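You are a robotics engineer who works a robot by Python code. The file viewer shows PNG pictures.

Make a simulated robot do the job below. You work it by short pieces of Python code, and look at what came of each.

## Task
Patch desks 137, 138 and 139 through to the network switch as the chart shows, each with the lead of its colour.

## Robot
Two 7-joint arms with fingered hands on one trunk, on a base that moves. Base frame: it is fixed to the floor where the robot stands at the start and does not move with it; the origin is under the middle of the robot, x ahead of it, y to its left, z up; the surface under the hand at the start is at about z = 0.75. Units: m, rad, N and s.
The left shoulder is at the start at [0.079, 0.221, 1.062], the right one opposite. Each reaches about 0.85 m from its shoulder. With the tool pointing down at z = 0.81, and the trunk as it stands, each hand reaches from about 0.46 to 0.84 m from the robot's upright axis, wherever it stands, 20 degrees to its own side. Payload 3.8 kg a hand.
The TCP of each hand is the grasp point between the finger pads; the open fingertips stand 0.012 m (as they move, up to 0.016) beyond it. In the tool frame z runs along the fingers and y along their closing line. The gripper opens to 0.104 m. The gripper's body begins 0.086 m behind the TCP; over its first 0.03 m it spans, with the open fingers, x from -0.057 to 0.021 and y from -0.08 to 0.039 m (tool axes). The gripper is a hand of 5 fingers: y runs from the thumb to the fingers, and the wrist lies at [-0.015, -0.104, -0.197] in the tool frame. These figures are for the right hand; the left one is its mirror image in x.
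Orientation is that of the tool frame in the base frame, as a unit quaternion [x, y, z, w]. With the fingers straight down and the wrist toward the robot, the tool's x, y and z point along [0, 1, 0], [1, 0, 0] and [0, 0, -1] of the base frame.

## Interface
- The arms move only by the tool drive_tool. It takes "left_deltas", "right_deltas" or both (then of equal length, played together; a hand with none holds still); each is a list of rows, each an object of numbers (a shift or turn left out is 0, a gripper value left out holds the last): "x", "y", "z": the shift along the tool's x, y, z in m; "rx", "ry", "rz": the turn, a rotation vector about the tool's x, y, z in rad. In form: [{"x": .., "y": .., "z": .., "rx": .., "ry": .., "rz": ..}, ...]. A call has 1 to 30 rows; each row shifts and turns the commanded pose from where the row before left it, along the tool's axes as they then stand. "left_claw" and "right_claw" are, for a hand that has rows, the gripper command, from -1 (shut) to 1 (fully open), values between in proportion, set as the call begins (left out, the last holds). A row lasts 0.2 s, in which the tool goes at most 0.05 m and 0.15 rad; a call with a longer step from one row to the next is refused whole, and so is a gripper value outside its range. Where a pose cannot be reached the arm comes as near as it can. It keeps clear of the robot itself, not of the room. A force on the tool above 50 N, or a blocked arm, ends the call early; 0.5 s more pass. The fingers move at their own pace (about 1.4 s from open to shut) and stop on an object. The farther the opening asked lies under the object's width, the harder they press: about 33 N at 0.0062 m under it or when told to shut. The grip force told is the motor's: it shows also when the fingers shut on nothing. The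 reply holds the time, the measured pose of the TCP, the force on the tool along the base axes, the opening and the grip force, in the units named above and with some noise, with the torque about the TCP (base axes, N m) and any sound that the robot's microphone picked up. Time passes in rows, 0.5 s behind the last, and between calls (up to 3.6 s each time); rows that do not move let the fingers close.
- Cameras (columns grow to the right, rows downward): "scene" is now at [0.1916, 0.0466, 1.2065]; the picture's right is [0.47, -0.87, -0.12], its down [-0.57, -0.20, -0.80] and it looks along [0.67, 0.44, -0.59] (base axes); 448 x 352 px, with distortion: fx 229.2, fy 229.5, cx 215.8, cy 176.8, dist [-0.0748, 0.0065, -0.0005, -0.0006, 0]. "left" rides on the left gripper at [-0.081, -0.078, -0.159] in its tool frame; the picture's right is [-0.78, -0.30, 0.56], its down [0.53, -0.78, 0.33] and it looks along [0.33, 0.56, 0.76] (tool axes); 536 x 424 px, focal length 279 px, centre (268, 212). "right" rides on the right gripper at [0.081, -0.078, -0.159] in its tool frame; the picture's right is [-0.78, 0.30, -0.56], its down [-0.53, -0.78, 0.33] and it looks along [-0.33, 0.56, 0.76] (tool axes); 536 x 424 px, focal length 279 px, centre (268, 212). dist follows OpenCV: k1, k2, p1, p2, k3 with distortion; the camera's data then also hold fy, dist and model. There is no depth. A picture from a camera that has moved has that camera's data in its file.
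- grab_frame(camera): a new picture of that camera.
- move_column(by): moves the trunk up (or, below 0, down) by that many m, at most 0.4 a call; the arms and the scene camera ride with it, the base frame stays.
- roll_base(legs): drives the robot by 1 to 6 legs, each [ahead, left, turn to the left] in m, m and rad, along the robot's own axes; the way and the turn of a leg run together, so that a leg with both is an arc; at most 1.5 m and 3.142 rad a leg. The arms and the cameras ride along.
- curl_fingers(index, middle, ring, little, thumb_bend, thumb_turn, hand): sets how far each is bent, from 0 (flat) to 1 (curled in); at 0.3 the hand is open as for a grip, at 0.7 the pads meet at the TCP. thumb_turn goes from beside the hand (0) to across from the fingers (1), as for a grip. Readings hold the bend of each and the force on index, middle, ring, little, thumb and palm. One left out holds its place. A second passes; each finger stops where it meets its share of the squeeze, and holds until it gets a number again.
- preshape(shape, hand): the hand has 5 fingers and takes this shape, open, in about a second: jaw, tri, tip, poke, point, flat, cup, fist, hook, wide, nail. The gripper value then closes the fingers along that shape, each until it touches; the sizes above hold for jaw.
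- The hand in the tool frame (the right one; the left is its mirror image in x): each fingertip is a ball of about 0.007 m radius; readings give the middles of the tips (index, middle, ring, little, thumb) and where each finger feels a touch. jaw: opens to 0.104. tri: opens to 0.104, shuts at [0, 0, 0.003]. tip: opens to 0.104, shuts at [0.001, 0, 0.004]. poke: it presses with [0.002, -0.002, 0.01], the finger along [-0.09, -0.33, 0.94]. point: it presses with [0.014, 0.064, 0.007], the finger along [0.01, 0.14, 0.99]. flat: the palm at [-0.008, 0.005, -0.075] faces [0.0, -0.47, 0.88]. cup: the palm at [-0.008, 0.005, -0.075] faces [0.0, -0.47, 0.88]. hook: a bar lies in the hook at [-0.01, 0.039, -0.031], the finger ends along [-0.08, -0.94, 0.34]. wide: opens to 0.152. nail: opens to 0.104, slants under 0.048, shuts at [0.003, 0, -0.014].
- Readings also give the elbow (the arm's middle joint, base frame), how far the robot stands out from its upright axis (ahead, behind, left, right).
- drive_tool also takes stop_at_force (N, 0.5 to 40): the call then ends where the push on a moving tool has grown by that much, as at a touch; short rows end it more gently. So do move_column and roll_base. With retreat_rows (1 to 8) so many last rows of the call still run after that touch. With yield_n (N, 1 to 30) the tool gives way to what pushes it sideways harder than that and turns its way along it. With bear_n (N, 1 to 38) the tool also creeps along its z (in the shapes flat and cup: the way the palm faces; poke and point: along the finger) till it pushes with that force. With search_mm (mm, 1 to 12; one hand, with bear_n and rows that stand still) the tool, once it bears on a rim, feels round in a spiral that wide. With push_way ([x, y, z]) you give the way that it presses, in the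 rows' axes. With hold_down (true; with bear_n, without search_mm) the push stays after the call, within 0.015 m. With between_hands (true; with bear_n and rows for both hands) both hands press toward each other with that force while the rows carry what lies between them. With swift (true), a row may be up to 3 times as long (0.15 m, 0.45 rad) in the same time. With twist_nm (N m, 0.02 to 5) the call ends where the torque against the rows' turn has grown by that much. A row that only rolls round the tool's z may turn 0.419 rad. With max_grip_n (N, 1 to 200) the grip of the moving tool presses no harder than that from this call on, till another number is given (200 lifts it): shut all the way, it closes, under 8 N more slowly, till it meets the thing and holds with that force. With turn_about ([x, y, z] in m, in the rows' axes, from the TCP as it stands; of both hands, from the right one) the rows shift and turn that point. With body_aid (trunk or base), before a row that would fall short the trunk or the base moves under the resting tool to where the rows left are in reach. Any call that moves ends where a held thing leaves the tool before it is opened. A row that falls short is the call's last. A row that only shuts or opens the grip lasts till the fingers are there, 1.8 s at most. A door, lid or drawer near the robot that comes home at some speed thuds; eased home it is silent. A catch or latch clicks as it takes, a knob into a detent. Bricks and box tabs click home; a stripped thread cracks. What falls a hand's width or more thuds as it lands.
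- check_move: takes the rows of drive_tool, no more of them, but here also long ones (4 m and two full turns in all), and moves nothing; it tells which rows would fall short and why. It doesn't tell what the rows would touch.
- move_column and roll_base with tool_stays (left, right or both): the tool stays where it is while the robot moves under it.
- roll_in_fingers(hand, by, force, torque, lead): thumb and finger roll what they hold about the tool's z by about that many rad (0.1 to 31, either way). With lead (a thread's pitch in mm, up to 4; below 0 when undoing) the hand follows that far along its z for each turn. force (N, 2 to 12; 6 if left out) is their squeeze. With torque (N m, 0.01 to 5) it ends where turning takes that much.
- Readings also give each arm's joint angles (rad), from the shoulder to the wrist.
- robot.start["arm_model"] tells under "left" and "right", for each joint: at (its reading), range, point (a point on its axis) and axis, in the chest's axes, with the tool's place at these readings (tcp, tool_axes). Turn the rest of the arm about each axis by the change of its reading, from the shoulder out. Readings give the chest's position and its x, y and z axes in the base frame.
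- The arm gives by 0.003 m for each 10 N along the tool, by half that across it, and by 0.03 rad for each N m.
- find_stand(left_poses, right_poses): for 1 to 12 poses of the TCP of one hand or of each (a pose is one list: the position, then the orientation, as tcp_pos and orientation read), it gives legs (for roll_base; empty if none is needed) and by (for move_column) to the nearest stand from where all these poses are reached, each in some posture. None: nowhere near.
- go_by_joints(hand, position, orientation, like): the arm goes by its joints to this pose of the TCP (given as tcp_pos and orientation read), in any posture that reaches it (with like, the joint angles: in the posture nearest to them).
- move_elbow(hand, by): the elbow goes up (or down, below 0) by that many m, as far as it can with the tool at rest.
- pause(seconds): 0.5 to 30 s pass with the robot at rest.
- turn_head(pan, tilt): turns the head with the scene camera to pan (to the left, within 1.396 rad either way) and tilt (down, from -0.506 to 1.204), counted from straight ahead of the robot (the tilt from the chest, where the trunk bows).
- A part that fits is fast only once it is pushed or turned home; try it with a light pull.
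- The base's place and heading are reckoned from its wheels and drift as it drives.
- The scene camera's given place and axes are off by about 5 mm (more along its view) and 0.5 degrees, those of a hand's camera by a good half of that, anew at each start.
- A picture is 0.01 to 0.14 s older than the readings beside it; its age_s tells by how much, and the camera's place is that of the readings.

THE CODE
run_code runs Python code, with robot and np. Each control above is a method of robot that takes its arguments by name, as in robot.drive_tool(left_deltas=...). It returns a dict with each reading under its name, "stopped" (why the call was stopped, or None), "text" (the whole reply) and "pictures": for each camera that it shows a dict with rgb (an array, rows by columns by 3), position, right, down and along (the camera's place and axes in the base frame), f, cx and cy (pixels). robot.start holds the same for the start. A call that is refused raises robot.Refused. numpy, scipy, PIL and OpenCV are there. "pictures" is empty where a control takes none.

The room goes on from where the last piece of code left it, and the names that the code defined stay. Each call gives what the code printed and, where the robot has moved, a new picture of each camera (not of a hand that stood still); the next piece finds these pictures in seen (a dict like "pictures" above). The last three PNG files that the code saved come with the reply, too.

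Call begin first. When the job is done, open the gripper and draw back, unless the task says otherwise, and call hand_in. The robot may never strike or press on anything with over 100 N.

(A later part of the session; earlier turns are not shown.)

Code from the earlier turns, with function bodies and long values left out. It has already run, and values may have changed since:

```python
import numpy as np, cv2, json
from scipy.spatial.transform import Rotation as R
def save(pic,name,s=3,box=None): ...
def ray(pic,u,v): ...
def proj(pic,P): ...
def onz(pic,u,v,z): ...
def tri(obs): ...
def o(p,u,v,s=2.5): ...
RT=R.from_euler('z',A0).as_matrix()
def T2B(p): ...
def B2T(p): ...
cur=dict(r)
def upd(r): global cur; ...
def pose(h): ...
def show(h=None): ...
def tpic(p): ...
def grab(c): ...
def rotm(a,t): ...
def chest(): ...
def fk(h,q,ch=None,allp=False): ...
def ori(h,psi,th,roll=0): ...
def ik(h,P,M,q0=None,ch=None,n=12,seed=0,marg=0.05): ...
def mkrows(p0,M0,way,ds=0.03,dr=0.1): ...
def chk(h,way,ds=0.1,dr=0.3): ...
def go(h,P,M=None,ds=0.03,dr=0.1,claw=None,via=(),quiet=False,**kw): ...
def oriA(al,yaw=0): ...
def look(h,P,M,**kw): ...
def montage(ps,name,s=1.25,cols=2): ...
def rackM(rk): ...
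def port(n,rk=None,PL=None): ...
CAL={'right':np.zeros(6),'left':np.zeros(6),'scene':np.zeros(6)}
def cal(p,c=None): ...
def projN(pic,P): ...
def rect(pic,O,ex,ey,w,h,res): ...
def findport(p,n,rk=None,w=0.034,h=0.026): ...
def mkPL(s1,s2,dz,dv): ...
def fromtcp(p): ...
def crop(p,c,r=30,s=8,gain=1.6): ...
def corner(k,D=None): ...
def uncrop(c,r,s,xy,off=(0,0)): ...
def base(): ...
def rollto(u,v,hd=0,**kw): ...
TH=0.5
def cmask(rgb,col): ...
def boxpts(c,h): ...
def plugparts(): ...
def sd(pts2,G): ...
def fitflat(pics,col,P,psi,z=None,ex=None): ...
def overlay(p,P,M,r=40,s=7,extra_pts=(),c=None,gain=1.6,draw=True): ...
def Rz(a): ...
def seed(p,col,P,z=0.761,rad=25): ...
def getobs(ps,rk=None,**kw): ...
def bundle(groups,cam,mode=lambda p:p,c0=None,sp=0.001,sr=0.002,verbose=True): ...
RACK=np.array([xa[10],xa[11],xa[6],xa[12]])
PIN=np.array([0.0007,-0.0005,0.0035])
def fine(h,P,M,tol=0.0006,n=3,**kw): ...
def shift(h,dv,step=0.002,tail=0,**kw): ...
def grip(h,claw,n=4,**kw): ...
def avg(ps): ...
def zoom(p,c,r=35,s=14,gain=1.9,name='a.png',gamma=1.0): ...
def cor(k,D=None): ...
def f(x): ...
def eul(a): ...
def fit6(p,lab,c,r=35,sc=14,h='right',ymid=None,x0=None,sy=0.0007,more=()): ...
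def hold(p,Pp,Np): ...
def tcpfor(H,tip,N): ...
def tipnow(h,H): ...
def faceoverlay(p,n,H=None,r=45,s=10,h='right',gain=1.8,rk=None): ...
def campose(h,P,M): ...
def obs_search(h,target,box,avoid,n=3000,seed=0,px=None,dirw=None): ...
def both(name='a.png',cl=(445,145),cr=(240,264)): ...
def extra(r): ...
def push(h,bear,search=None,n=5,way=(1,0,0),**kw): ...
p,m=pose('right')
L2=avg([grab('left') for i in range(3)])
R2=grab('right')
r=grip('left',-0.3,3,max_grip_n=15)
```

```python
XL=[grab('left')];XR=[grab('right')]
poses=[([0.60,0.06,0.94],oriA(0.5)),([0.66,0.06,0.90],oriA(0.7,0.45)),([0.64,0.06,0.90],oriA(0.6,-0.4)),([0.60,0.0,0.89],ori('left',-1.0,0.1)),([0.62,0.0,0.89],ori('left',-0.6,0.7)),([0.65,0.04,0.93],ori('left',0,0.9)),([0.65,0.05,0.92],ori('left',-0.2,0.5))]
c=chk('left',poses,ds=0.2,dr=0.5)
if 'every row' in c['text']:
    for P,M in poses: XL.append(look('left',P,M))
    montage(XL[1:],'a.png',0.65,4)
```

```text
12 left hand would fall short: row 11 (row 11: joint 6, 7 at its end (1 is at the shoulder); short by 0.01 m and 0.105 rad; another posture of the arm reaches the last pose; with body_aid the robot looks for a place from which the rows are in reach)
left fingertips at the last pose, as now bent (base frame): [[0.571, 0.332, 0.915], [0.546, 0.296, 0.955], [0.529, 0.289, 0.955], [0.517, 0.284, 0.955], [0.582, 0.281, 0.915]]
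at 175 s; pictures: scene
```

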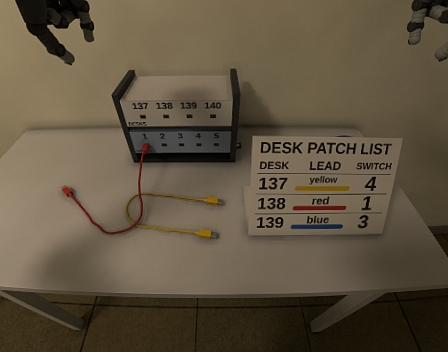

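```python
def byjoints(h,P,M,like):
    r=upd(robot.go_by_joints(hand=h,position=[float(a) for a in T2B(P)],orientation=[float(a) for a in R.from_matrix(RT@M).as_quat()],like=[float(a) for a in like]));extra(r);show(h);return r
Pf_=np.array([0.60,0.22,1.14]);Mf=oriA(0.2,0.2)
go('left',Pf_,Mf)
print(ik('left',Pf_,Mf,q0=[2.2,0.9,-1.6,1.9,-1.7,1.5,-1.8],n=1))
byjoints('left',Pf_,Mf,[2.2,0.9,-1.6,1.9,-1.7,1.5,-1.8])
c=chk('left',poses,ds=0.2,dr=0.5)
```

```text
go left p [0.6003 0.2168 1.1394] err [ 0.0003 -0.0032 -0.0006] rot err [ 0.001  0.002 -0.003] F [-0.3 -0.5  0.3] w 0.0361 el [0.28 0.38 1.1 ] stop None
[array([ 2.4104,  1.2311, -1.4768,  1.9057, -1.8015,  1.5601, -2.3315])]
left p [0.5992 0.2209 1.1399] x [-0.202  0.979 -0.003] z [ 0.199  0.038 -0.979] F [-0.4 -0.2  0.2] w 0.036 g 0.1 ff [0.0, 0.1, 0.1, 0.1, 0.0, 0.0]
   q [2.337, 1.237, -1.403, 1.916, -1.824, 1.574, -2.33] elbow [0.252 0.386 1.128]
   stopped: None t 183.9
13 left hand would fall short: row 4, 5, 6 (row 4: joint 3, 5 at its end (1 is at the shoulder); short by 0.002 m and 0.087 rad; another posture of the arm reaches the last pose; with body_aid the robot looks for a place from which the rows are in reach)
left fingertips at the last pose, as now bent (base frame): [[0.571, 0.333, 0.916], [0.546, 0.297, 0.957], [0.528, 0.29, 0.957], [0.517, 0.285, 0.957], [0.581, 0.282, 0.917]]
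at 184 s; pictures: scene, left
```

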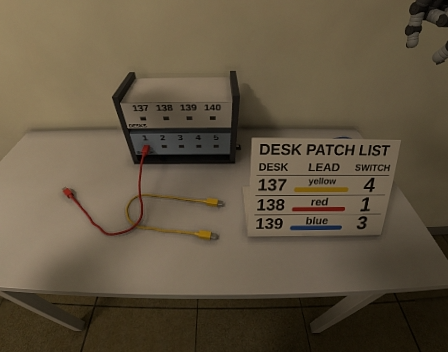

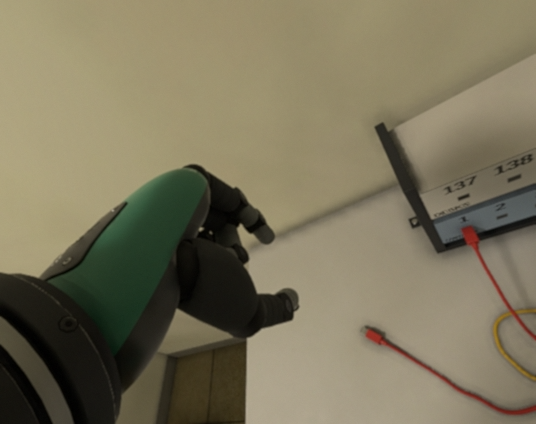

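```python
XL.append(grab('left'))
poses=[([0.60,0.06,0.94],oriA(0.35)),([0.66,0.06,0.90],oriA(0.35,0.3)),([0.64,0.06,0.90],oriA(0.35,-0.4)),([0.60,0.0,0.89],ori('left',-1.0,0.1)),([0.63,0.0,0.89],ori('left',-0.6,0.6)),([0.65,0.04,0.93],ori('left',0,0.9)),([0.65,0.05,0.92],ori('left',-0.2,0.5))]
c=chk('left',poses,ds=0.2,dr=0.5)
if 'every row' in c['text']:
    for P,M in poses: XL.append(look('left',P,M))
    montage(XL[1:],'a.png',0.65,4)
```

```text
13 every row is in reach
left fingertips at the last pose, as now bent (base frame): [[0.571, 0.333, 0.916], [0.545, 0.297, 0.957], [0.528, 0.29, 0.957], [0.516, 0.285, 0.957], [0.581, 0.282, 0.917]]
go left p [0.597  0.0604 0.9378] err [-0.003   0.0004 -0.0022] rot err [0.001 0.005 0.   ] F [ 0.8 -0.5  0.3] w 0.036 el [0.29 0.37 1.09] stop None
go left p [0.664  0.0574 0.9033] err [ 0.004  -0.0026  0.0033] rot err [ 0.003 -0.002 -0.005] F [ 0.4 -0.2  0.2] w 0.036 el [0.36 0.32 1.08] stop None
go left p [0.6393 0.061  0.899 ] err [-0.0007  0.001  -0.001 ] rot err [-0.001 -0.001 -0.001] F [-0.1  0.4 -0.6] w 0.036 el [0.27 0.38 1.08] stop None
go left p [ 0.5987 -0.0009  0.8905] err [-0.0013 -0.0009  0.0005] rot err [ 0.001 -0.003  0.002] F [ 0.1  0.2 -0.3] w 0.036 el [0.39 0.29 1.09] stop None
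go left p [0.6326 0.0035 0.8897] err [ 0.0026  0.0035 -0.0003] rot err [-0.003  0.007  0.007] F [-0.1  0.5 -0.1] w 0.036 el [0.38 0.3  1.06] stop None
go left p [0.6492 0.0373 0.9288] err [-0.0008 -0.0027 -0.0012] rot err [-0.    -0.003 -0.003] F [0.1 0.1 1. ] w 0.036 el [0.41 0.24 1.12] stop None
go left p [0.6501 0.0497 0.9207] err [ 0.0001 -0.0003  0.0007] rot err [-0.001  0.005  0.004] F [ 0.6 -1.  -0.5] w 0.036 el [0.38 0.26 1.16] stop None
at 200 s; pictures: scene, left, a.png
```

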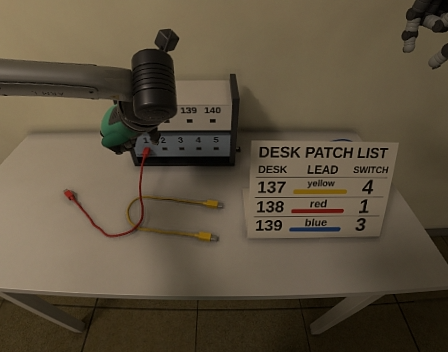

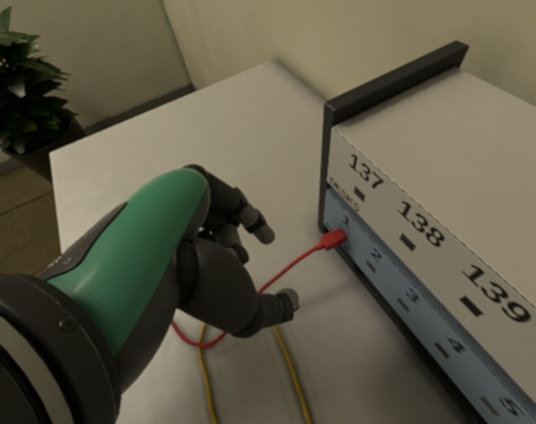

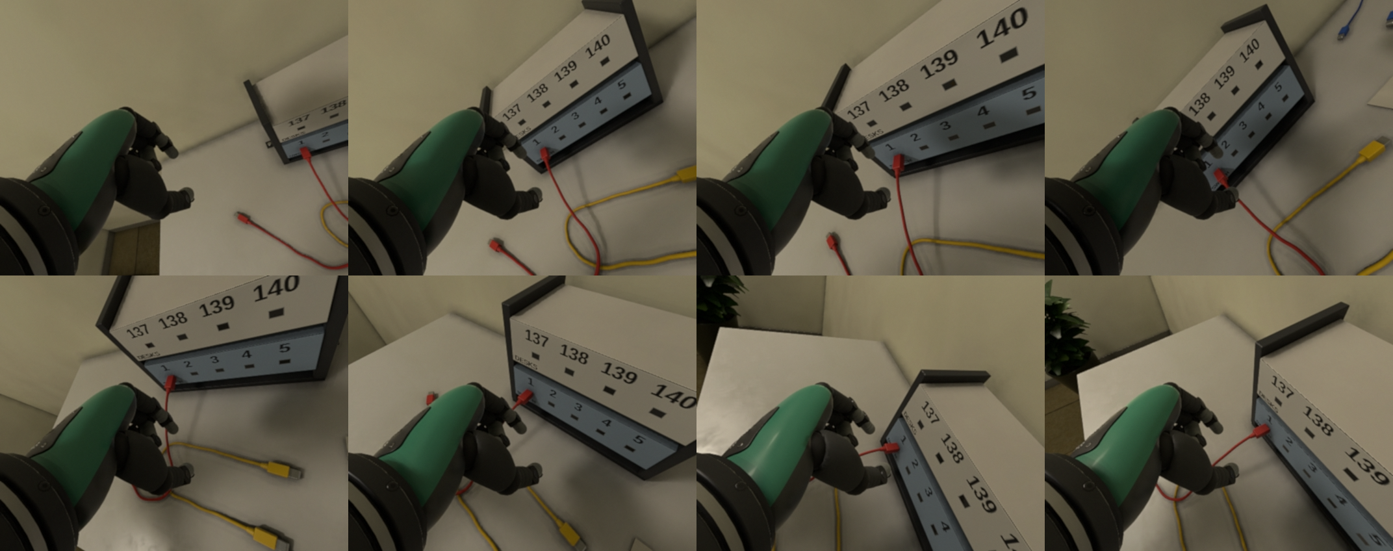

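```python
print(tri([o(XL[2],599-348.25,100,.65),o(XL[3],990-696.5,123,.65),o(XL[5],247,355-275.6,.65),(XL[8],443,349)]),port('4'))
RACK[:2]+=(tri([o(XL[2],599-348.25,113,.65),o(XL[3],990-696.5,123,.65),o(XL[5],247,355-275.6,.65),(XL[8],443,349)])[0]-port('4'))[:2]
OL=[b for b in getobs(XL[2:],w=0.04,h=0.034) if b[1]!='1']
xl=bundle([OL],'left')
print(xl[10:].reshape(-1,6)*1000)
```

```text
(array([ 0.7365, -0.0528,  0.8491]), array([0.005 , 0.0096, 0.0055, 0.0036])) [ 0.7468 -0.0642  0.8186]
80  137 138 139 140 2 3 4 5
81  137 138 139 140 2 3 4 5
82  138 139 140 2 3 4 5
83  137 138 139 140 2 3 4 5
84  137 138 139 140 2 3 4 5
85  137 138 139 2 3 4
86  137 138 139 2 3 4
cost 4.699534346820015 cal [-0.001  -0.0008 -0.0043  0.0012  0.0017 -0.0018] z 0.8165747645948039 racks [ 0.7499 -0.0079  0.011 ]
 sig [0.001  0.0008 0.0017 0.0016 0.0021 0.0024 0.0016 0.0011 0.0008 0.0034]
 view rms [0.0003 0.0006 0.0003 0.0005 0.0001 0.0005]
[[ 0.1095  0.6991 -0.303  -0.7622  0.2322  0.2821]
 [ 0.1468 -0.0932 -0.3728  0.3937  0.0752  0.1401]
 [-0.2598 -0.4187 -0.5477  0.6376 -0.0041 -0.2889]
 [-0.3421 -0.15   -0.0532 -0.424  -0.1508 -0.0154]
 [ 0.1683 -0.9179  0.3041  0.1777 -0.0811 -1.0356]
 [-0.3488  0.7981  0.4367 -0.531  -0.1141  0.5283]
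 [ 0.415  -0.0002  0.1331  0.6385  0.2275  0.1653]]
at 200 s; pictures: none, as the robot has not moved
```

```python
CAL['left']=xl[:6].copy();RACK=np.array([xl[7],xl[8],0.8170,xl[9]])
ZP=0.7562
yF=fitflat([XL[5]],'yellow',seed(XL[5],'yellow',[0.61,-0.093,ZP]),-1.72,ZP);print(yF)
yN=fitflat([XL[5]],'yellow',seed(XL[5],'yellow',[0.523,-0.078,ZP]),-1.72,ZP);print(yN)
def dvec(psi): return np.array([np.cos(psi),np.sin(psi),0]),np.array([-np.sin(psi),np.cos(psi),0])
def hoverpose(h,x,th=None,lat=0.045,back=0.03,up=0.055):
    d,l=dvec(x[3]);sg=1 if h=='right' else -1
    return x[:3]+sg*lat*l-back*d+[0,0,up],ori(h,x[3],TH if th is None else th)
Ph,Mh=hoverpose('left',yF)
way=[([0.60,0.0,0.89],ori('left',-1.0,0.4)),(Ph+[0,0,0.04],Mh),(Ph,Mh)]
c=chk('left',way+[(yF[:3]+[0,0,0.005],Mh),([0.62,-0.04,0.86],ori('left',-1.0,TH)),([0.68,0.07,0.905],ori('left',0,TH)),([0.735,0.075,0.905],ori('left',0,0.35))],ds=0.15,dr=0.4)
if 'every row' in c['text']:
    Y1=look('left',*way[-1],via=way[:-1])
    yF=fitflat([Y1],'yellow',yF[:3],yF[3],ZP);print(yF);print(fitflat([Y1,XL[5],XL[4]],'yellow',yF[:3],yF[3]))
    montage([overlay(Y1,yF[:3],Rz(yF[3]))],'a.png',1,1)
```

```text
[ 0.6117 -0.0926  0.7562 -1.6994]
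[ 0.523  -0.0785  0.7562 -1.7258]
13 every row is in reach
left fingertips at the last pose, as now bent (base frame): [[0.633, 0.389, 0.902], [0.621, 0.351, 0.946], [0.606, 0.341, 0.949], [0.595, 0.335, 0.951], [0.653, 0.341, 0.903]]
go left p [ 0.5708 -0.0573  0.8106] err [-0.0001 -0.0002 -0.0006] rot err [-0.002  0.003 -0.   ] F [0.6 0.5 0. ] w 0.036 el [0.34 0.34 1.1 ] stop None
[ 0.6104 -0.0917  0.7562 -1.6913]
[ 0.6123 -0.0928  0.752  -1.7003]
at 205 s; pictures: scene, left, a.png
```

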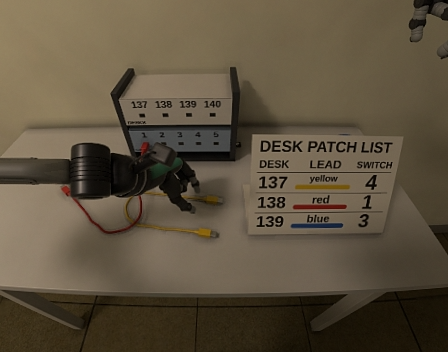

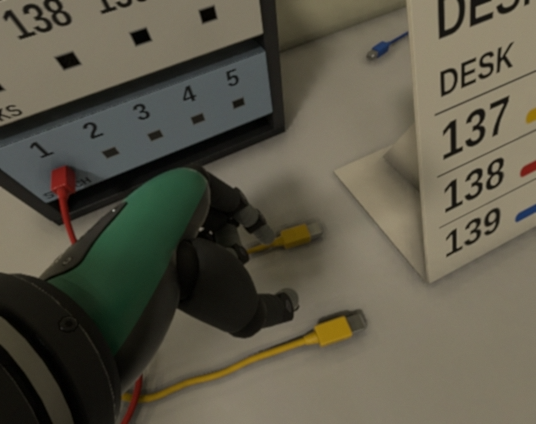

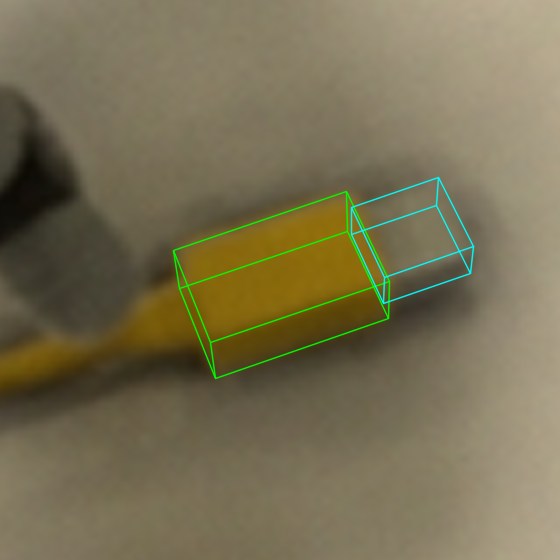

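```python
def pin(h): return PIN*np.array([1 if h=='right' else -1,1,1])
def descend(h,x,col,th=None,back=0.004):
    d,l=dvec(x[3]);M=ori(h,x[3],TH if th is None else th);G=x[:3]-back*d-M@pin(h);G[2]=0.7625
    go(h,G+[0,0,0.018],M,via=[(G+[0,0,0.04],M)],ds=0.015,stop_at_force=None) if False else go(h,G+[0,0,0.018],M,via=[(G+[0,0,0.04],M)],ds=0.015)
    fine(h,G+[0,0,0.016],M,n=2)
    shift(h,[0,0,-0.011],0.002,stop_at_force=2.5)
    p=grab(h);y=fitflat([p],col,x[:3],x[3],ZP);print('refit',y)
    d,l=dvec(y[3]);M=ori(h,y[3],TH if th is None else th);G=y[:3]-back*d-M@pin(h);G[2]=pose(h)[0][2]
    fine(h,G,M,n=2,tol=0.0008)
    r=shift(h,[0,0,-0.010],0.0007,stop_at_force=2.5);print(r.get(h+'_touch'))
    p=grab(h);y=fitflat([p],col,y[:3],y[3],ZP);P,M=pose(h)
    print('refit',y,'pinch in plug frame',(Rz(y[3]).T@(P+M@pin(h)-y[:3])*1000).round(1))
    return p,y
Y2,yF=descend('left',yF,'yellow')
montage([overlay(Y2,yF[:3],Rz(yF[3]),r=50,s=7)],'a.png',1,1)
```

```text
go left p [ 0.6133 -0.0851  0.7795] err [ 0.0017  0.0004 -0.001 ] rot err [ 0.003 -0.002 -0.001] F [ 0.4  0.1 -0.2] w 0.036 el [0.38 0.3  1.08] stop None
fine [ 0.6101 -0.0853  0.7798] err [-1.5  0.2  1.3] rot [ 0.003 -0.002 -0.001] F [-0.6 -0.8  0.2]
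shift [ 0.6106 -0.0851  0.7686] moved [  0.5   0.2 -11.2] F [0.1 0.1 0.3] w 0.036 ff [0.0, 0.0, 0.1, 0.0, 0.0, 0.0] stop None
refit [ 0.6101 -0.0922  0.7562 -1.6935]
fine [ 0.612  -0.0841  0.7687] err [0.7 1.9 0.1] rot [0.005 0.002 0.001] F [-0.2 -0.5  1.1]
shift [ 0.6131 -0.0855  0.7633] moved [ 1.  -1.4 -5.4] F [0.2 0.5 1.1] w 0.0361 ff [0.0, 0.0, 0.1, 0.0, 1.3, 0.0] stop stopped in row 13 (left hand): the force on the tool changed by as much as was asked; the commanded pose now lies on the row's line, as far along as the tool got
[None, None, None, None, [0.0054, -0.0279, 0.0116]]
refit [ 0.6097 -0.0918  0.7562 -1.6975] pinch in plug frame [-4.3  2.   4.4]
at 215 s; pictures: scene, left, a.png
```

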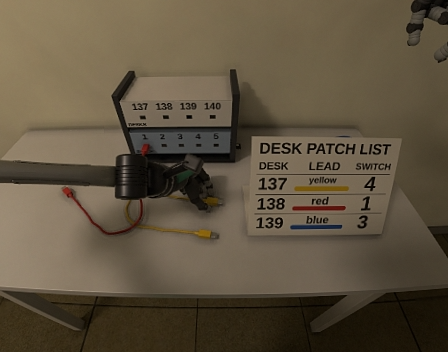

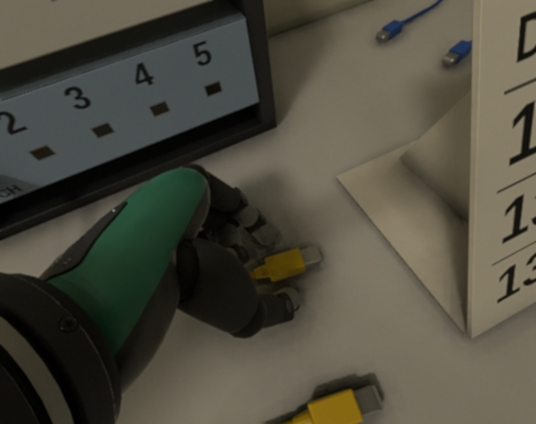

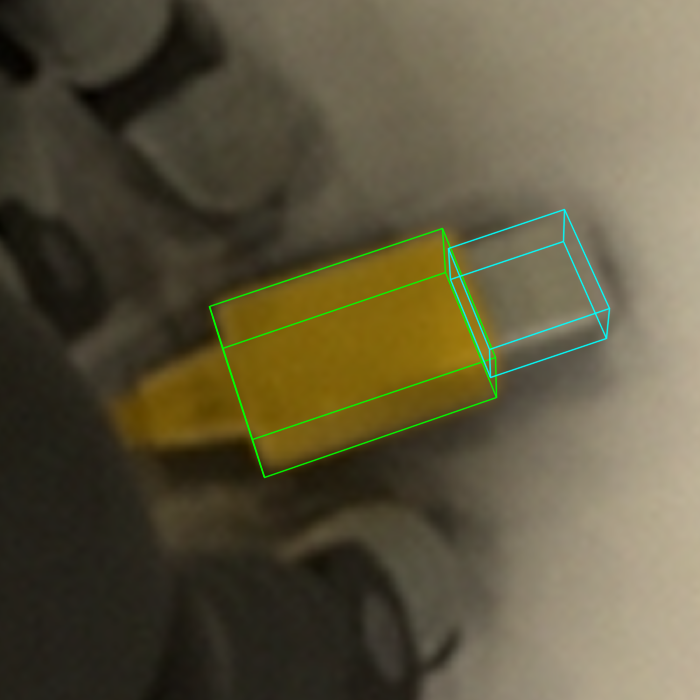

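```python
def close_lift(h,c):
    a=grab(h)
    r=grip(h,-1,8,max_grip_n=6);print(r.get(h+'_touch'))
    r=grip(h,-1,4,max_grip_n=14);print(r.get(h+'_touch'))
    b=grab(h)
    r=shift(h,[0,0,0.03],0.005,tail=3);print(r.get(h+'_touch'))
    e=avg([grab(h) for i in range(3)])
    montage([crop(p,c,45,5,1.9)[0] for p in(a,b,e)],'a.png',1,3)
    return b,e
Y3,Y4=close_lift('left',(284,272))
```

```text
grip w 0.0077 g 3.1 ff [3.4, 0.1, 0.0, 0.0, 4.9, 0.0] F [-0.   0.2  1.5] p [ 0.6131 -0.0854  0.7633] tips [-0.0018, 0.0105, 0.0047] [-0.0011, -0.0159, 0.0029] None
[[-0.0012, 0.005, 0.0052], None, None, None, [0.0009, -0.012, 0.0051]]
grip w 0.0086 g 6.5 ff [7.1, 0.0, 0.0, 0.0, 8.3, 0.0] F [ 0.2 -0.   1.2] p [ 0.6132 -0.0855  0.7631] tips [-0.001, 0.0102, 0.0038] [0.0004, -0.0148, 0.003] None
[[-0.0012, 0.0051, 0.0038], None, None, None, [-0.0006, -0.0106, 0.0043]]
shift [ 0.6109 -0.0855  0.7932] moved [-2.3  0.  30.1] F [ 0.3  0.1 -0.4] w 0.0088 ff [7.2, 0.0, 0.1, 0.1, 7.1, 0.0] stop None
[[-0.0007, 0.0056, 0.004], None, None, None, [-0.0014, -0.0102, 0.0035]]
at 219 s; pictures: scene, left, a.png
```

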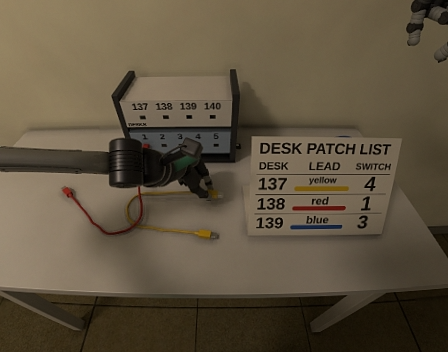

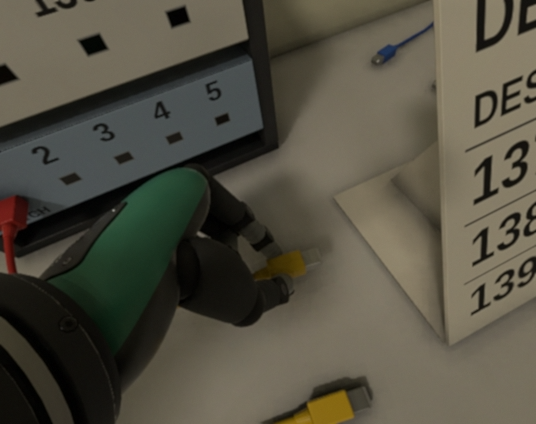

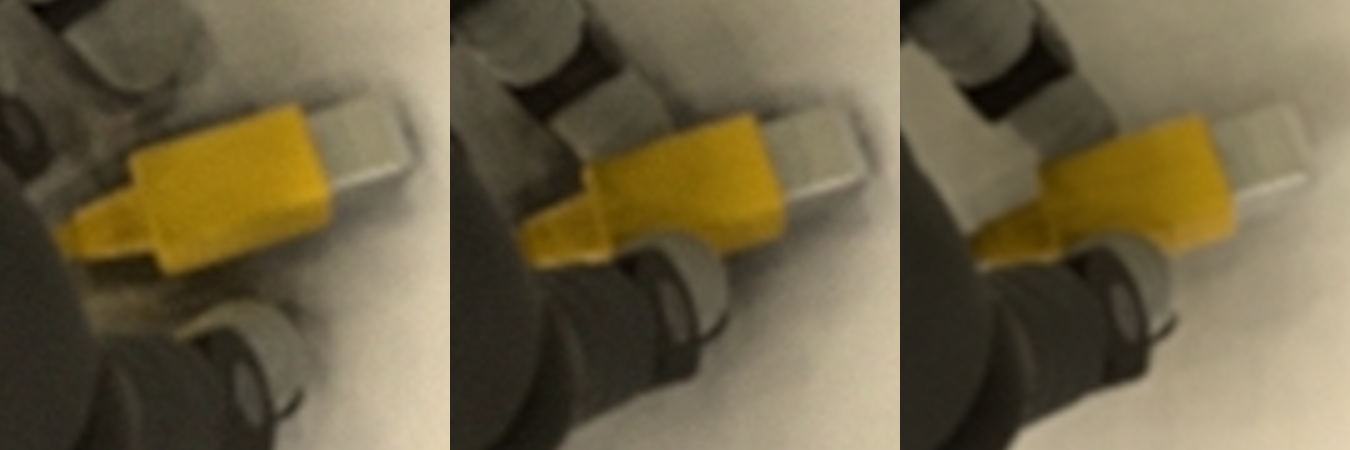

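```python
M0=ori('left',RACK[3],TH)
pre=port('137')+np.array([-0.055,0,0.004])
go('left',pre,M0,via=[([0.635,-0.06,0.84],ori('left',-1.3,TH)),([0.675,-0.005,0.885],ori('left',-0.65,TH))],ds=0.012,dr=0.06)
upd(robot.pause(seconds=1.0));show('left');print(cur['left_fingertips'],cur.get('left_touch'))
Y5=avg([grab('left') for i in range(4)])
zoom(Y5,(288,266),name='a.png',gain=1.9);zoom(Y3,(288,266),name='b.png',gain=1.9)
```

```text
go left p [0.6948 0.0752 0.9049] err [ 0.0008 -0.0009 -0.0011] rot err [-0.004  0.001 -0.009] F [-0.9 -0.6  0.1] w 0.0085 el [0.41 0.24 1.12] stop None
left p [0.6947 0.0753 0.9049] x [-0.878 -0.004 -0.478] z [ 0.479 -0.003 -0.878] F [ 0.3  0.1 -0.3] w 0.0085 g 6.5 ff [7.2, 0.0, 0.1, 0.1, 7.2, 0.1]
   q [2.056, 0.531, -1.829, 1.662, -2.068, 1.812, -0.349] elbow [0.412 0.245 1.117]
   stopped: None t 226.9
[[-0.001, 0.0102, 0.0038], [0.009, -0.0019, -0.0592], [0.0248, -0.0056, -0.0658], [0.0371, -0.005, -0.0705], [-0.0017, -0.0152, 0.0027]] [[-0.0009, 0.0046, 0.004], None, None, None, [-0.0007, -0.0099, 0.0033]]
at 227 s; pictures: scene, left, a.png, b.png
```

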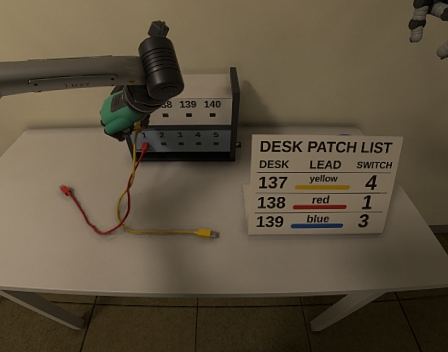

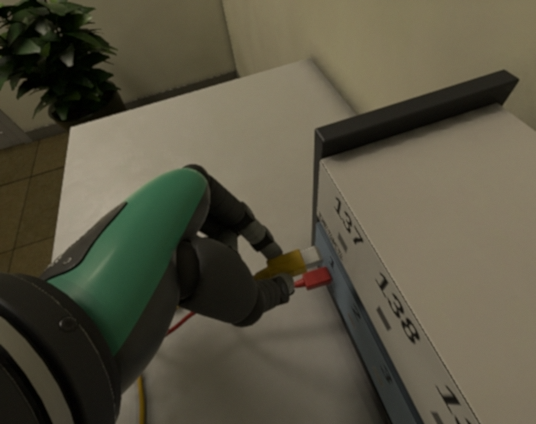

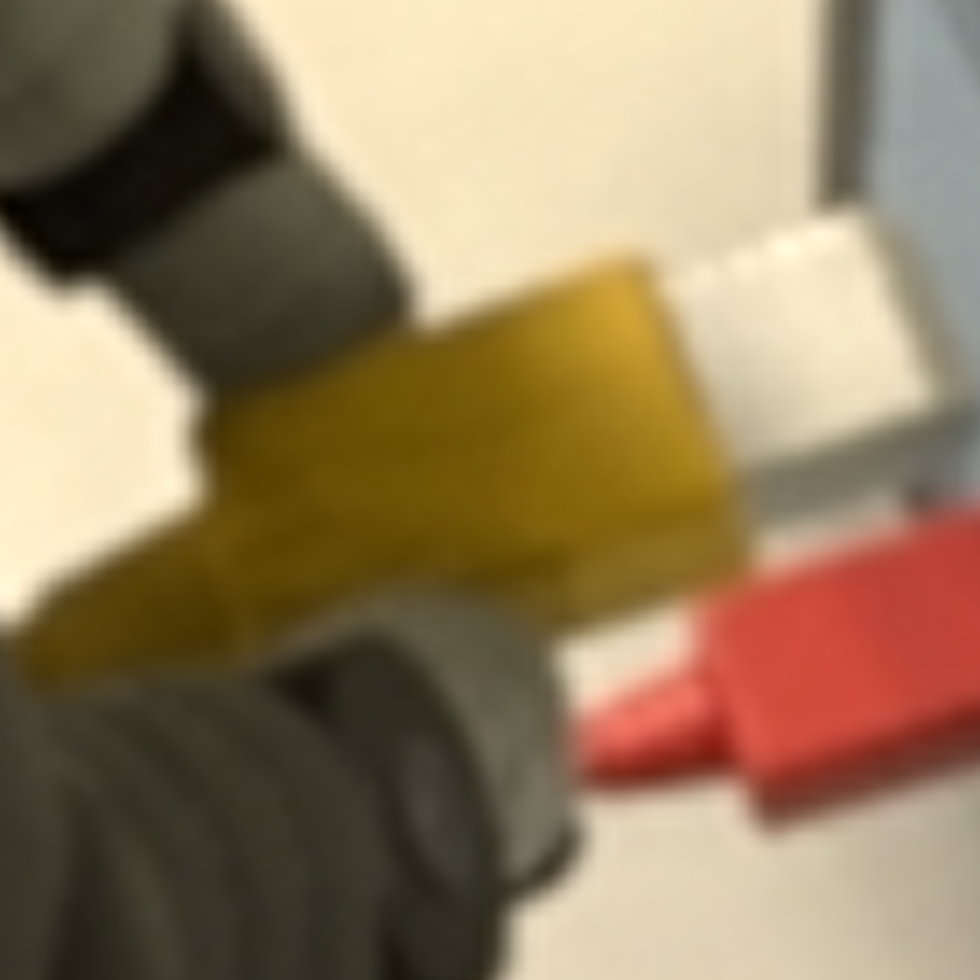

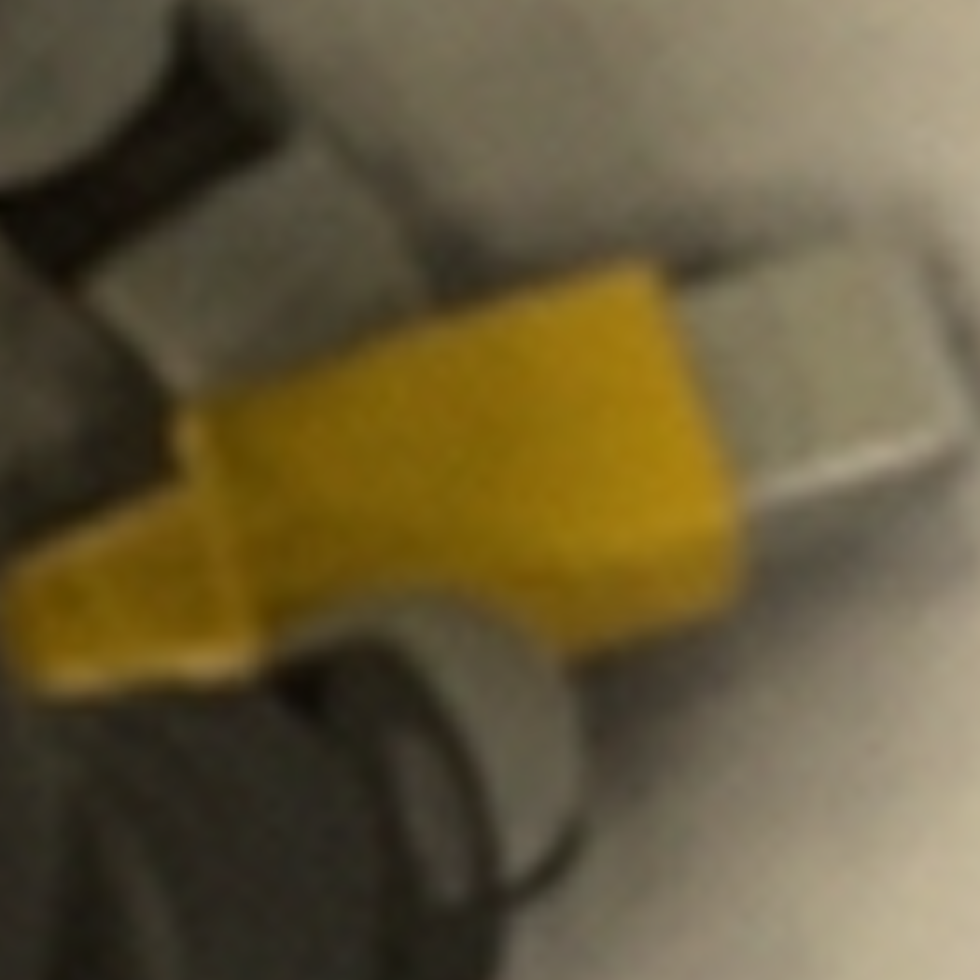

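```python
ym=np.array([-0.001,-0.0027,0.0037])
Pb,Nb=fit6(Y3,dict(tFL=(657,256),tBL=(178,408),tFR=(742,508),bFR=(738,608),ctL=(885,238),ctR=(955,432),rtR=(742,503)),(288,266),h='left',ymid=ym,x0=np.r_[yF,0,0])
Pa,Na=fit6(Y5,dict(tFL=(644,245),tBL=(188,412),tFR=(735,495),bFR=(754,572),ctL=(865,208),ctR=(940,405),rtR=(735,475)),(288,266),h='left',ymid=ym)
print(port('137'))
montage([overlay(Y3,Pb,Nb,r=35,s=9,gain=1.9),overlay(Y5,Pa,Na,r=35,s=9,gain=1.9)],'a.png',1)
print(getobs([Y5]));
```

```text
plug [ 0.6087 -0.0926  0.7548] yaw,pitch,roll [-1.735 -0.004 -0.067] sig [0.0005 0.0003 0.0012 0.017  0.0366 0.0396] rms 1.14
 pinch in plug frame [-6.7  2.5  5. ] tip [ 0.6045 -0.1179  0.7547]
plug [0.704  0.0741 0.8974] yaw,pitch,roll [-0.005  0.075 -0.027] sig [0.0002 0.0006 0.0013 0.0171 0.0376 0.04  ] rms 1.01
 pinch in plug frame [-7.9  0.5  4.7] tip [0.7295 0.074  0.8994]
[0.749  0.0761 0.902 ]
98  137 138
[({'position': array([ 0.6902, -0.0016,  1.0837]), 'right': array([ 0.9485, -0.2943, -0.1162]), 'down': array([-0.3089, -0.7804, -0.5437]), 'along': array([ 0.0693,  0.5517, -0.8312]), 'f': 279.3, 'cx': 268.0, 'cy': 212.0, 'age_s': 0.032, 'rgb': array([[[111.25, 104.  ,  78.25],
        [111.75, 104.5 ,  79.25],
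        [112.  , 104.25,  79.75],
        ...,
        [131.75, 121.5 ,  92.25],
        [132.  , 121.75,  92.75],
        [131.75, 122.  ,  93.  ]],

       [[111.  , 105.75,  76.5 ],
        [111.5 , 106.  ,  77.75],
        [110.5 , 104.5 ,  77.75],
        ...,
        [132.  , 121.75,  92.25],
        [131.  , 121.  ,  91.75],
        [131.75, 121.75,  92.5 ]],

       [[111.5 , 111.  ,  75.25],
        [109.  , 107.5 ,  73.5 ],
        [108.25, 105.25,  74.  ],
        ...,
        [131.75, 121.5 ,  92.5 ],
        [131.25, 120.75,  91.75],
        [132.25, 122.  ,  92.75]],

       ...,

       [[ 24.  ,  22.  ,  16.75],
        [ 24.25,  22.  ,  16.5 ],
        [ 23.75,  22.  ,  16.25],
        ...,
        [128.  , 117.5 ,  96.25],
        [128.25, 117.5 ,  96.25],
        [128.  , 117.  ,  96.25]],

       [[ 24.5 ,  22.75,  16.75],
        [ 23.75,  21.75,  15.75],
        [ 24.  ,  21.75,  16.  ],
        ...,
        [127.75, 116.75,  96.  ],
        [128.  , 117.25,  96.  ],
        [128.5 , 117.25,  96.25]],

       [[ 23.25,  22.25,  16.25],
        [ 23.75,  22.  ,  16.  ],
        [ 24.5 ,  22.75,  17.  ],
        ...,
        [128.  , 117.5 ,  96.  ],
        [128.  , 117.5 ,  96.  ],
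        [127.75, 117.75,  96.25]]], shape=(424, 536, 3)), 'cam': 'left', 'tcp': (array([0.6947, 0.0753, 0.9049]), array([[-0.8781, -0.0017,  0.4785],
       [-0.0036,  1.    , -0.003 ],
       [-0.4785, -0.0044, -0.8781]])), 'base': [0.1089, -0.0656, 0.422], 'id': 98}, '137', array([342.0111, 242.2887])), ({'position': array([ 0.6902, -0.0016,  1.0837]), 'right': array([ 0.9485, -0.2943, -0.1162]), 'down': array([-0.3089, -0.7804, -0.5437]), 'along': array([ 0.0693,  0.5517, -0.8312]), 'f': 279.3, 'cx': 268.0, 'cy': 212.0, 'age_s': 0.032, 'rgb': array([[[111.25, 104.  ,  78.25],
        [111.75, 104.5 ,  79.25],
        [112.  , 104.25,  79.75],
        ...,
        [131.75, 121.5 ,  92.25],
        [132.  , 121.75,  92.75],
        [131.75, 122.  ,  93.  ]],

       [[111.  , 105.75,  76.5 ],
        [111.5 , 106.  ,  77.75],
        [110.5 , 104.5 ,  77.75],
        ...,
        [132.  , 121.75,  92.25],
        [131.  , 121.  ,  91.75],
        [131.75, 121.75,  92.5 ]],

       [[111.5 , 111.  ,  75.25],
        [109.  , 107.5 ,  73.5 ],
        [108.25, 105.25,  74.  ],
        ...,
        [131.75, 121.5 ,  92.5 ],
        [131.25, 120.75,  91.75],
        [132.25, 122.  ,  92.75]],

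       ...,

       [[ 24.  ,  22.  ,  16.75],
        [ 24.25,  22.  ,  16.5 ],
        [ 23.75,  22.  ,  16.25],
        ...,
        [128.  , 117.5 ,  96.25],
        [128.25, 117.5 ,  96.25],
        [128.  , 117.  ,  96.25]],

       [[ 24.5 ,  22.75,  16.75],
        [ 23.75,  21.75,  15.75],
        [ 24.  ,  21.75,  16.  ],
        ...,
        [127.75, 116.75,  96.  ],
        [128.  , 117.25,  96.  ],
        [128.5 , 117.25,  96.25]],

       [[ 23.25,  22.25,  16.25],
        [ 23.75,  22.  ,  16.  ],
        [ 24.5 ,  22.75,  17.  ],
        ...,
        [128.  , 117.5 ,  96.  ],
        [128.  , 117.5 ,  96.  ],
        [127.75, 117.75,  96.25]]], shape=(424, 536, 3)), 'cam': 'left', 'tcp': (array([0.6947, 0.0753, 0.9049]), array([[-0.8781, -0.0017,  0.4785],
       [-0.0036,  1.    , -0.003 ],
       [-0.4785, -0.0044, -0.8781]])), 'base': [0.1089, -0.0656, 0.422], 'id': 98}, '138', array([382.9101, 318.0594]))]
at 227 s; pictures: a.png
```

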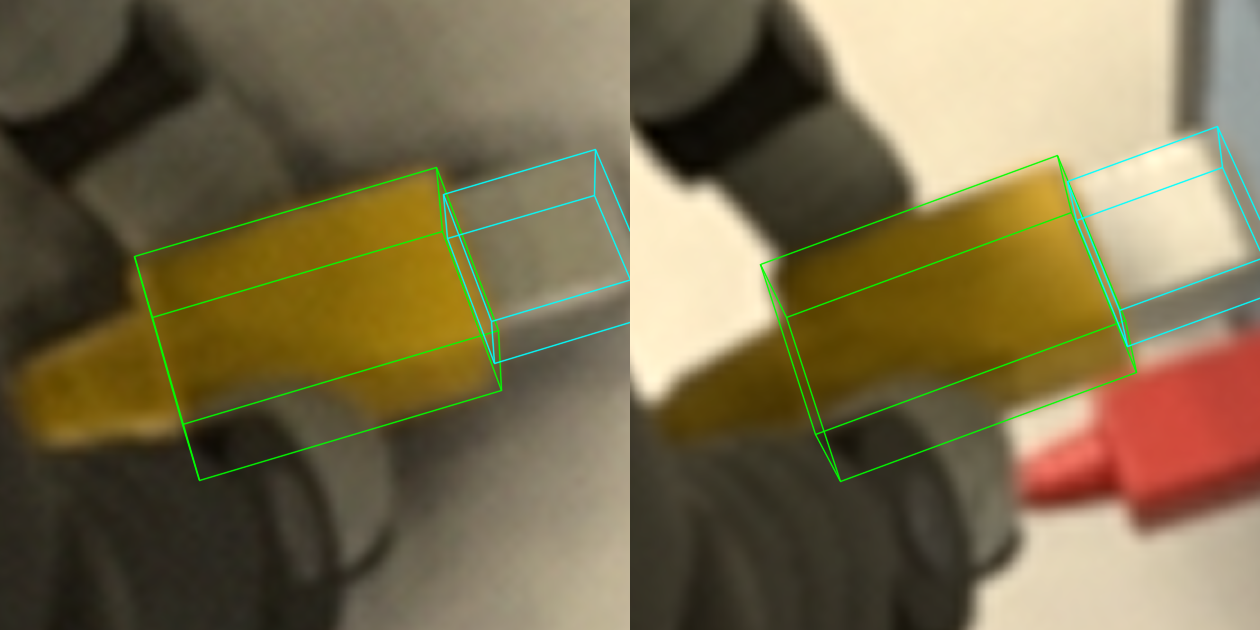

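```python
def portres(p,ns):
    q=cal(p)
    for n in ns:
        b=findport(p,n)
        if b:
            o_,d_=ray(q,*b[0]);nrm=rackM(RACK)[:,0];X=o_+d_*((port(n)-o_)@nrm)/(d_@nrm);print(n,'px res',(b[0]-projN(q,port(n))).round(1),'on face mm',((X-port(n))*1000).round(1))
portres(Y5,['137','138'])
los=cal(Y5)['position']-Pa;los/=np.linalg.norm(los)
H=hold(Y5,Pa+0.0012*los,eul([0.01,0.08,0.0]))
def approach(h,n,H,off=(0,0),gap=0.007):
    Pt,Mt=tcpfor(H,port(n)+[-0.018,off[0],off[1]],rackM(RACK));go(h,Pt,Mt,ds=0.004,dr=0.03)
    Pt,Mt=tcpfor(H,port(n)+[-gap,off[0],off[1]],rackM(RACK));go(h,Pt,Mt,ds=0.003,dr=0.03,stop_at_force=3);fine(h,Pt,Mt)
    p=avg([grab(h) for i in range(2)]);print('tip-port',((tipnow(h,H)-port(n))*1000).round(1));return p
Y6=approach('left','137',H)
r=shift('left',[0.013,0,0],0.0006,stop_at_force=2)
print('tip-port',((tipnow('left',H)-port('137'))*1000).round(1))
Y7=grab('left')
montage([faceoverlay(p,'137',H,r=40,s=8,gain=1.4) for p in(Y6,Y7)],'a.png',1)
```

```text
137 px res [-1.3  1.2] on face mm [-0.   1.2 -4.1]
138 px res [-1.8  0.8] on face mm [-0.   0.4 -3.9]
go left p [0.6984 0.0772 0.9088] err [ 0.0016 -0.0003 -0.0003] rot err [ 0.001 -0.001  0.008] F [-0.3  1.   0.2] w 0.0085 el [0.41 0.24 1.12] stop None
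go left p [0.7076 0.0787 0.9084] err [-0.0002  0.0012 -0.0007] rot err [-0.     0.002 -0.003] F [-0.4  0.2  0.1] w 0.0085 el [0.41 0.23 1.12] stop None
fine [0.7076 0.077  0.9083] err [-0.1 -0.4 -0.8] rot [-0.001 -0.008 -0.003] F [ 0.2 -0.1 -1.1]
tip-port [-7.1 -0.5 -0.5]
shift [0.7166 0.078  0.9085] moved [9.  1.  0.2] F [-0.5  0.2  0.2] w 0.0078 ff [7.9, 0.0, 0.1, 0.0, 8.1, 0.0] stop stopped in row 16 (left hand): the force on the tool changed by as much as was asked; the commanded pose now lies on the row's line, as far along as the tool got
tip-port [ 1.9  0.5 -0.3]
at 235 s; pictures: scene, left, a.png
```

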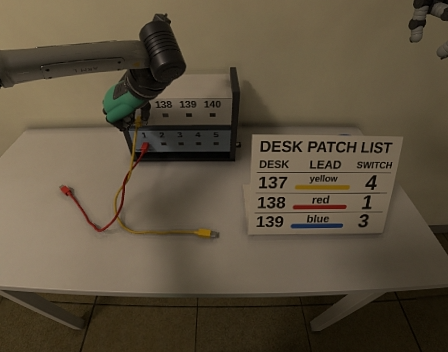

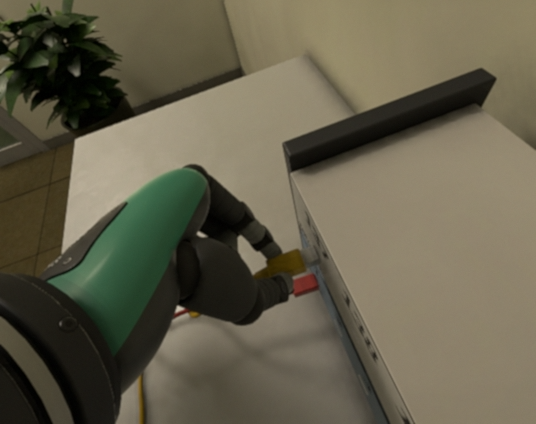

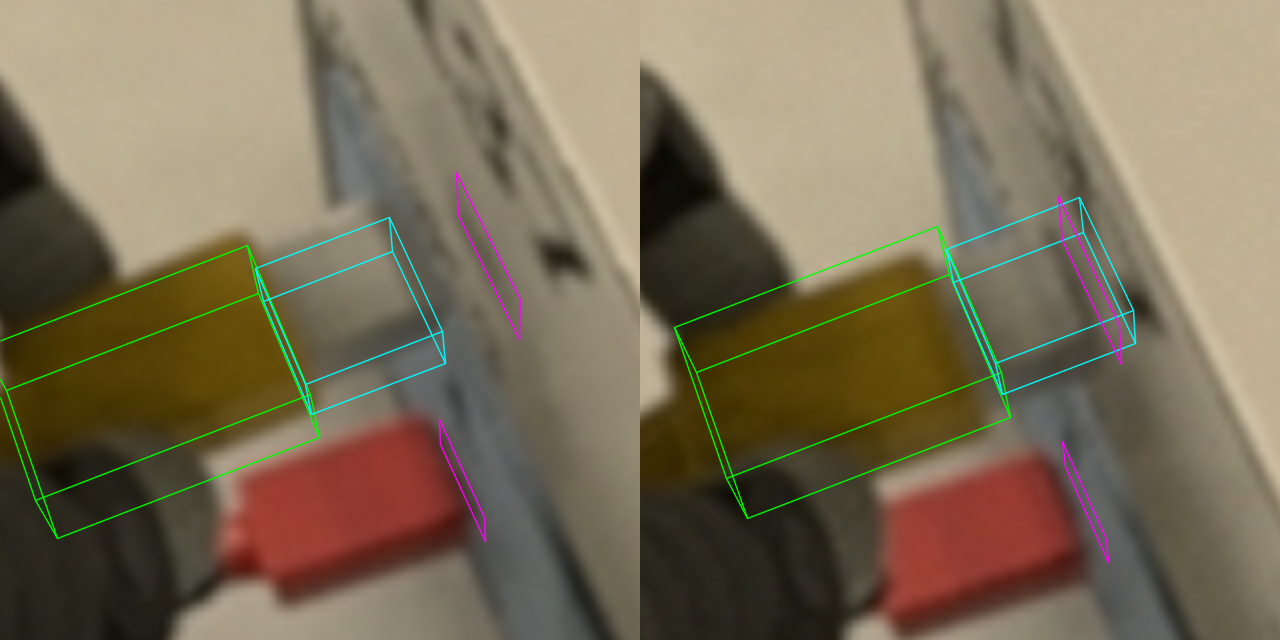

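```python
r=push('left',17,3)
print('tip-port',((tipnow('left',H)-port('137'))*1000).round(1),r['left_fingertips'][0],r['left_fingertips'][4],r['left_moment'])
Y8=grab('left');montage([faceoverlay(p,'137',H,r=40,s=8,gain=1.4) for p in(Y7,Y8)],'a.png',1)
```

```text
push [0.7338 0.0783 0.9094] moved [17.2  0.3  0.9] F [-6.6 -0.3 -0. ] w 0.0063 ff [13.7, 0.0, 0.0, 0.1, 14.6, 0.1] stop stopped in row 5 (left hand): it sank and bears again, or is held from two sides; the commanded pose is now the measured one t 240.6
  >> the left tool went since the first touch: [0.0136, 0.0048, -0.0003]
  >> heard: snap
tip-port [18.5  0.2 -1.6] [-0.0047, 0.0079, 0.0043] [-0.0051, -0.0151, 0.0028] [0.02, 0.06, -0.06]
at 241 s; pictures: scene, left, a.png
```

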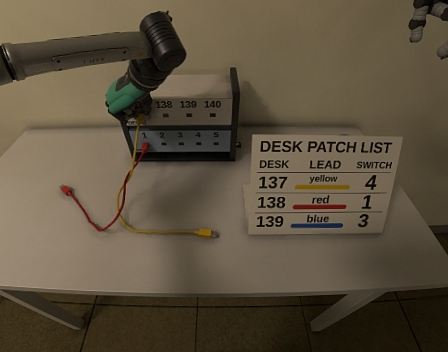

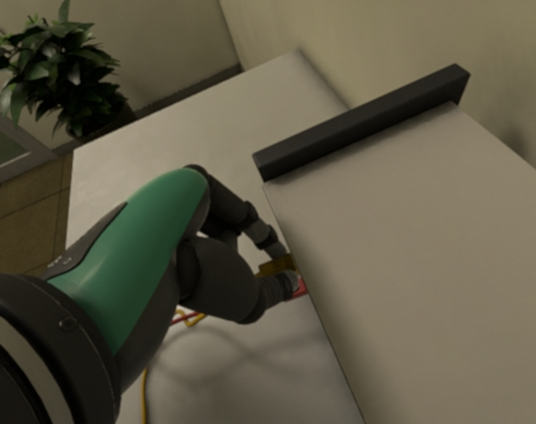

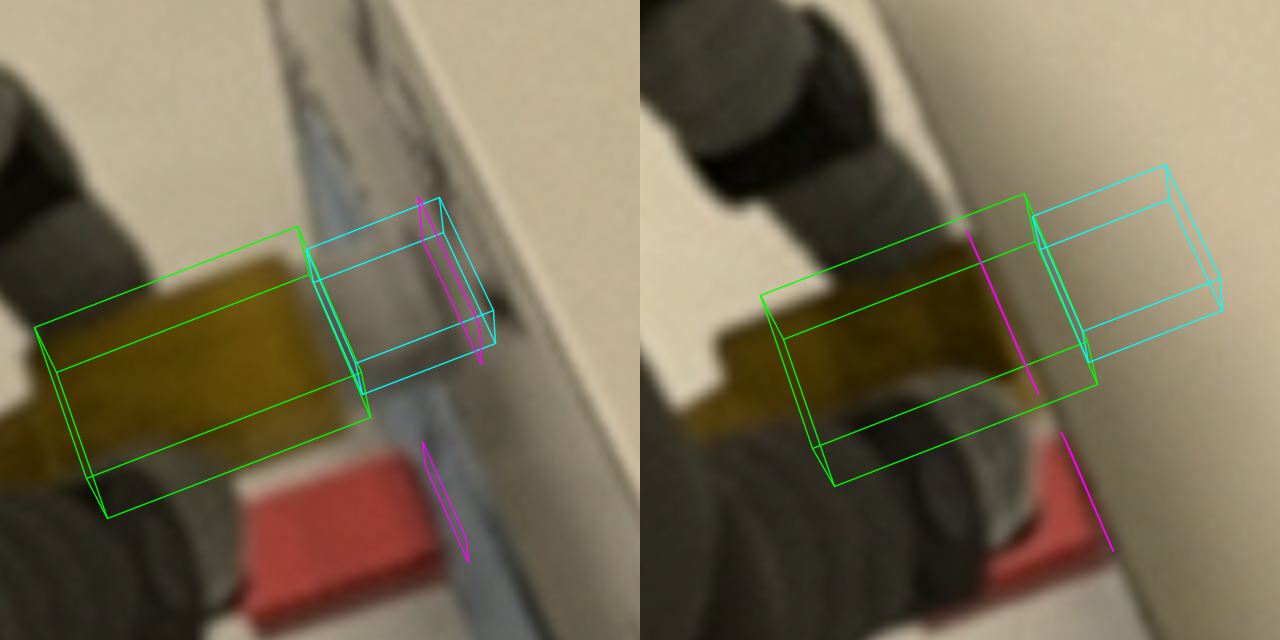

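```python
def pulltest(h):
    r=upd(robot.pause(seconds=0.5));F=B2T(r[h+'_mean force']);print('before',F.round(1),pose(h)[0])
    r=shift(h,[-0.012,0,0],0.0004,stop_at_force=float(min(20,max(2.5,3.0-F[0]))))
    r=upd(robot.pause(seconds=0.5));F=B2T(r[h+'_mean force']);print('pull',F.round(1),pose(h)[0]);extra(r);return F
def release(h,claw=-0.45):
    r=grip(h,claw,5)
    p,m=pose(h)
    go(h,p+[-0.05,0,0.07],m,via=[(p+[-0.012,0,0.025],m)],ds=0.008,stop_at_force=5)
F=pulltest('left')
if F[0]>1.5:
    release('left')
    Y9=grab('left');montage([crop(Y9,projN(cal(Y9),port('137')),50,7,1.5)[0]],'a.png',1,1)
```

```text
before [-5.1 -0.9  1.4] [0.734  0.0778 0.9094]
Traceback (most recent call last):
  File "code58", line 10, in <module>
    F=pulltest('left')
  File "code58", line 4, in pulltest
    r=shift(h,[-0.012,0,0],0.0004,stop_at_force=float(min(20,max(2.5,3.0-F[0]))))
  File "code24", line 13, in shift
    r=upd(robot.drive_tool(**{h+'_deltas':rows},**kw));p2,m=pose(h)
          ~~~~~~~~~~~~~~~~^^^^^^^^^^^^^^^^^^^^^^^^^^^
Refused: the rows must be a list of 1 to 30 entries
at 241 s; pictures: scene, left
```

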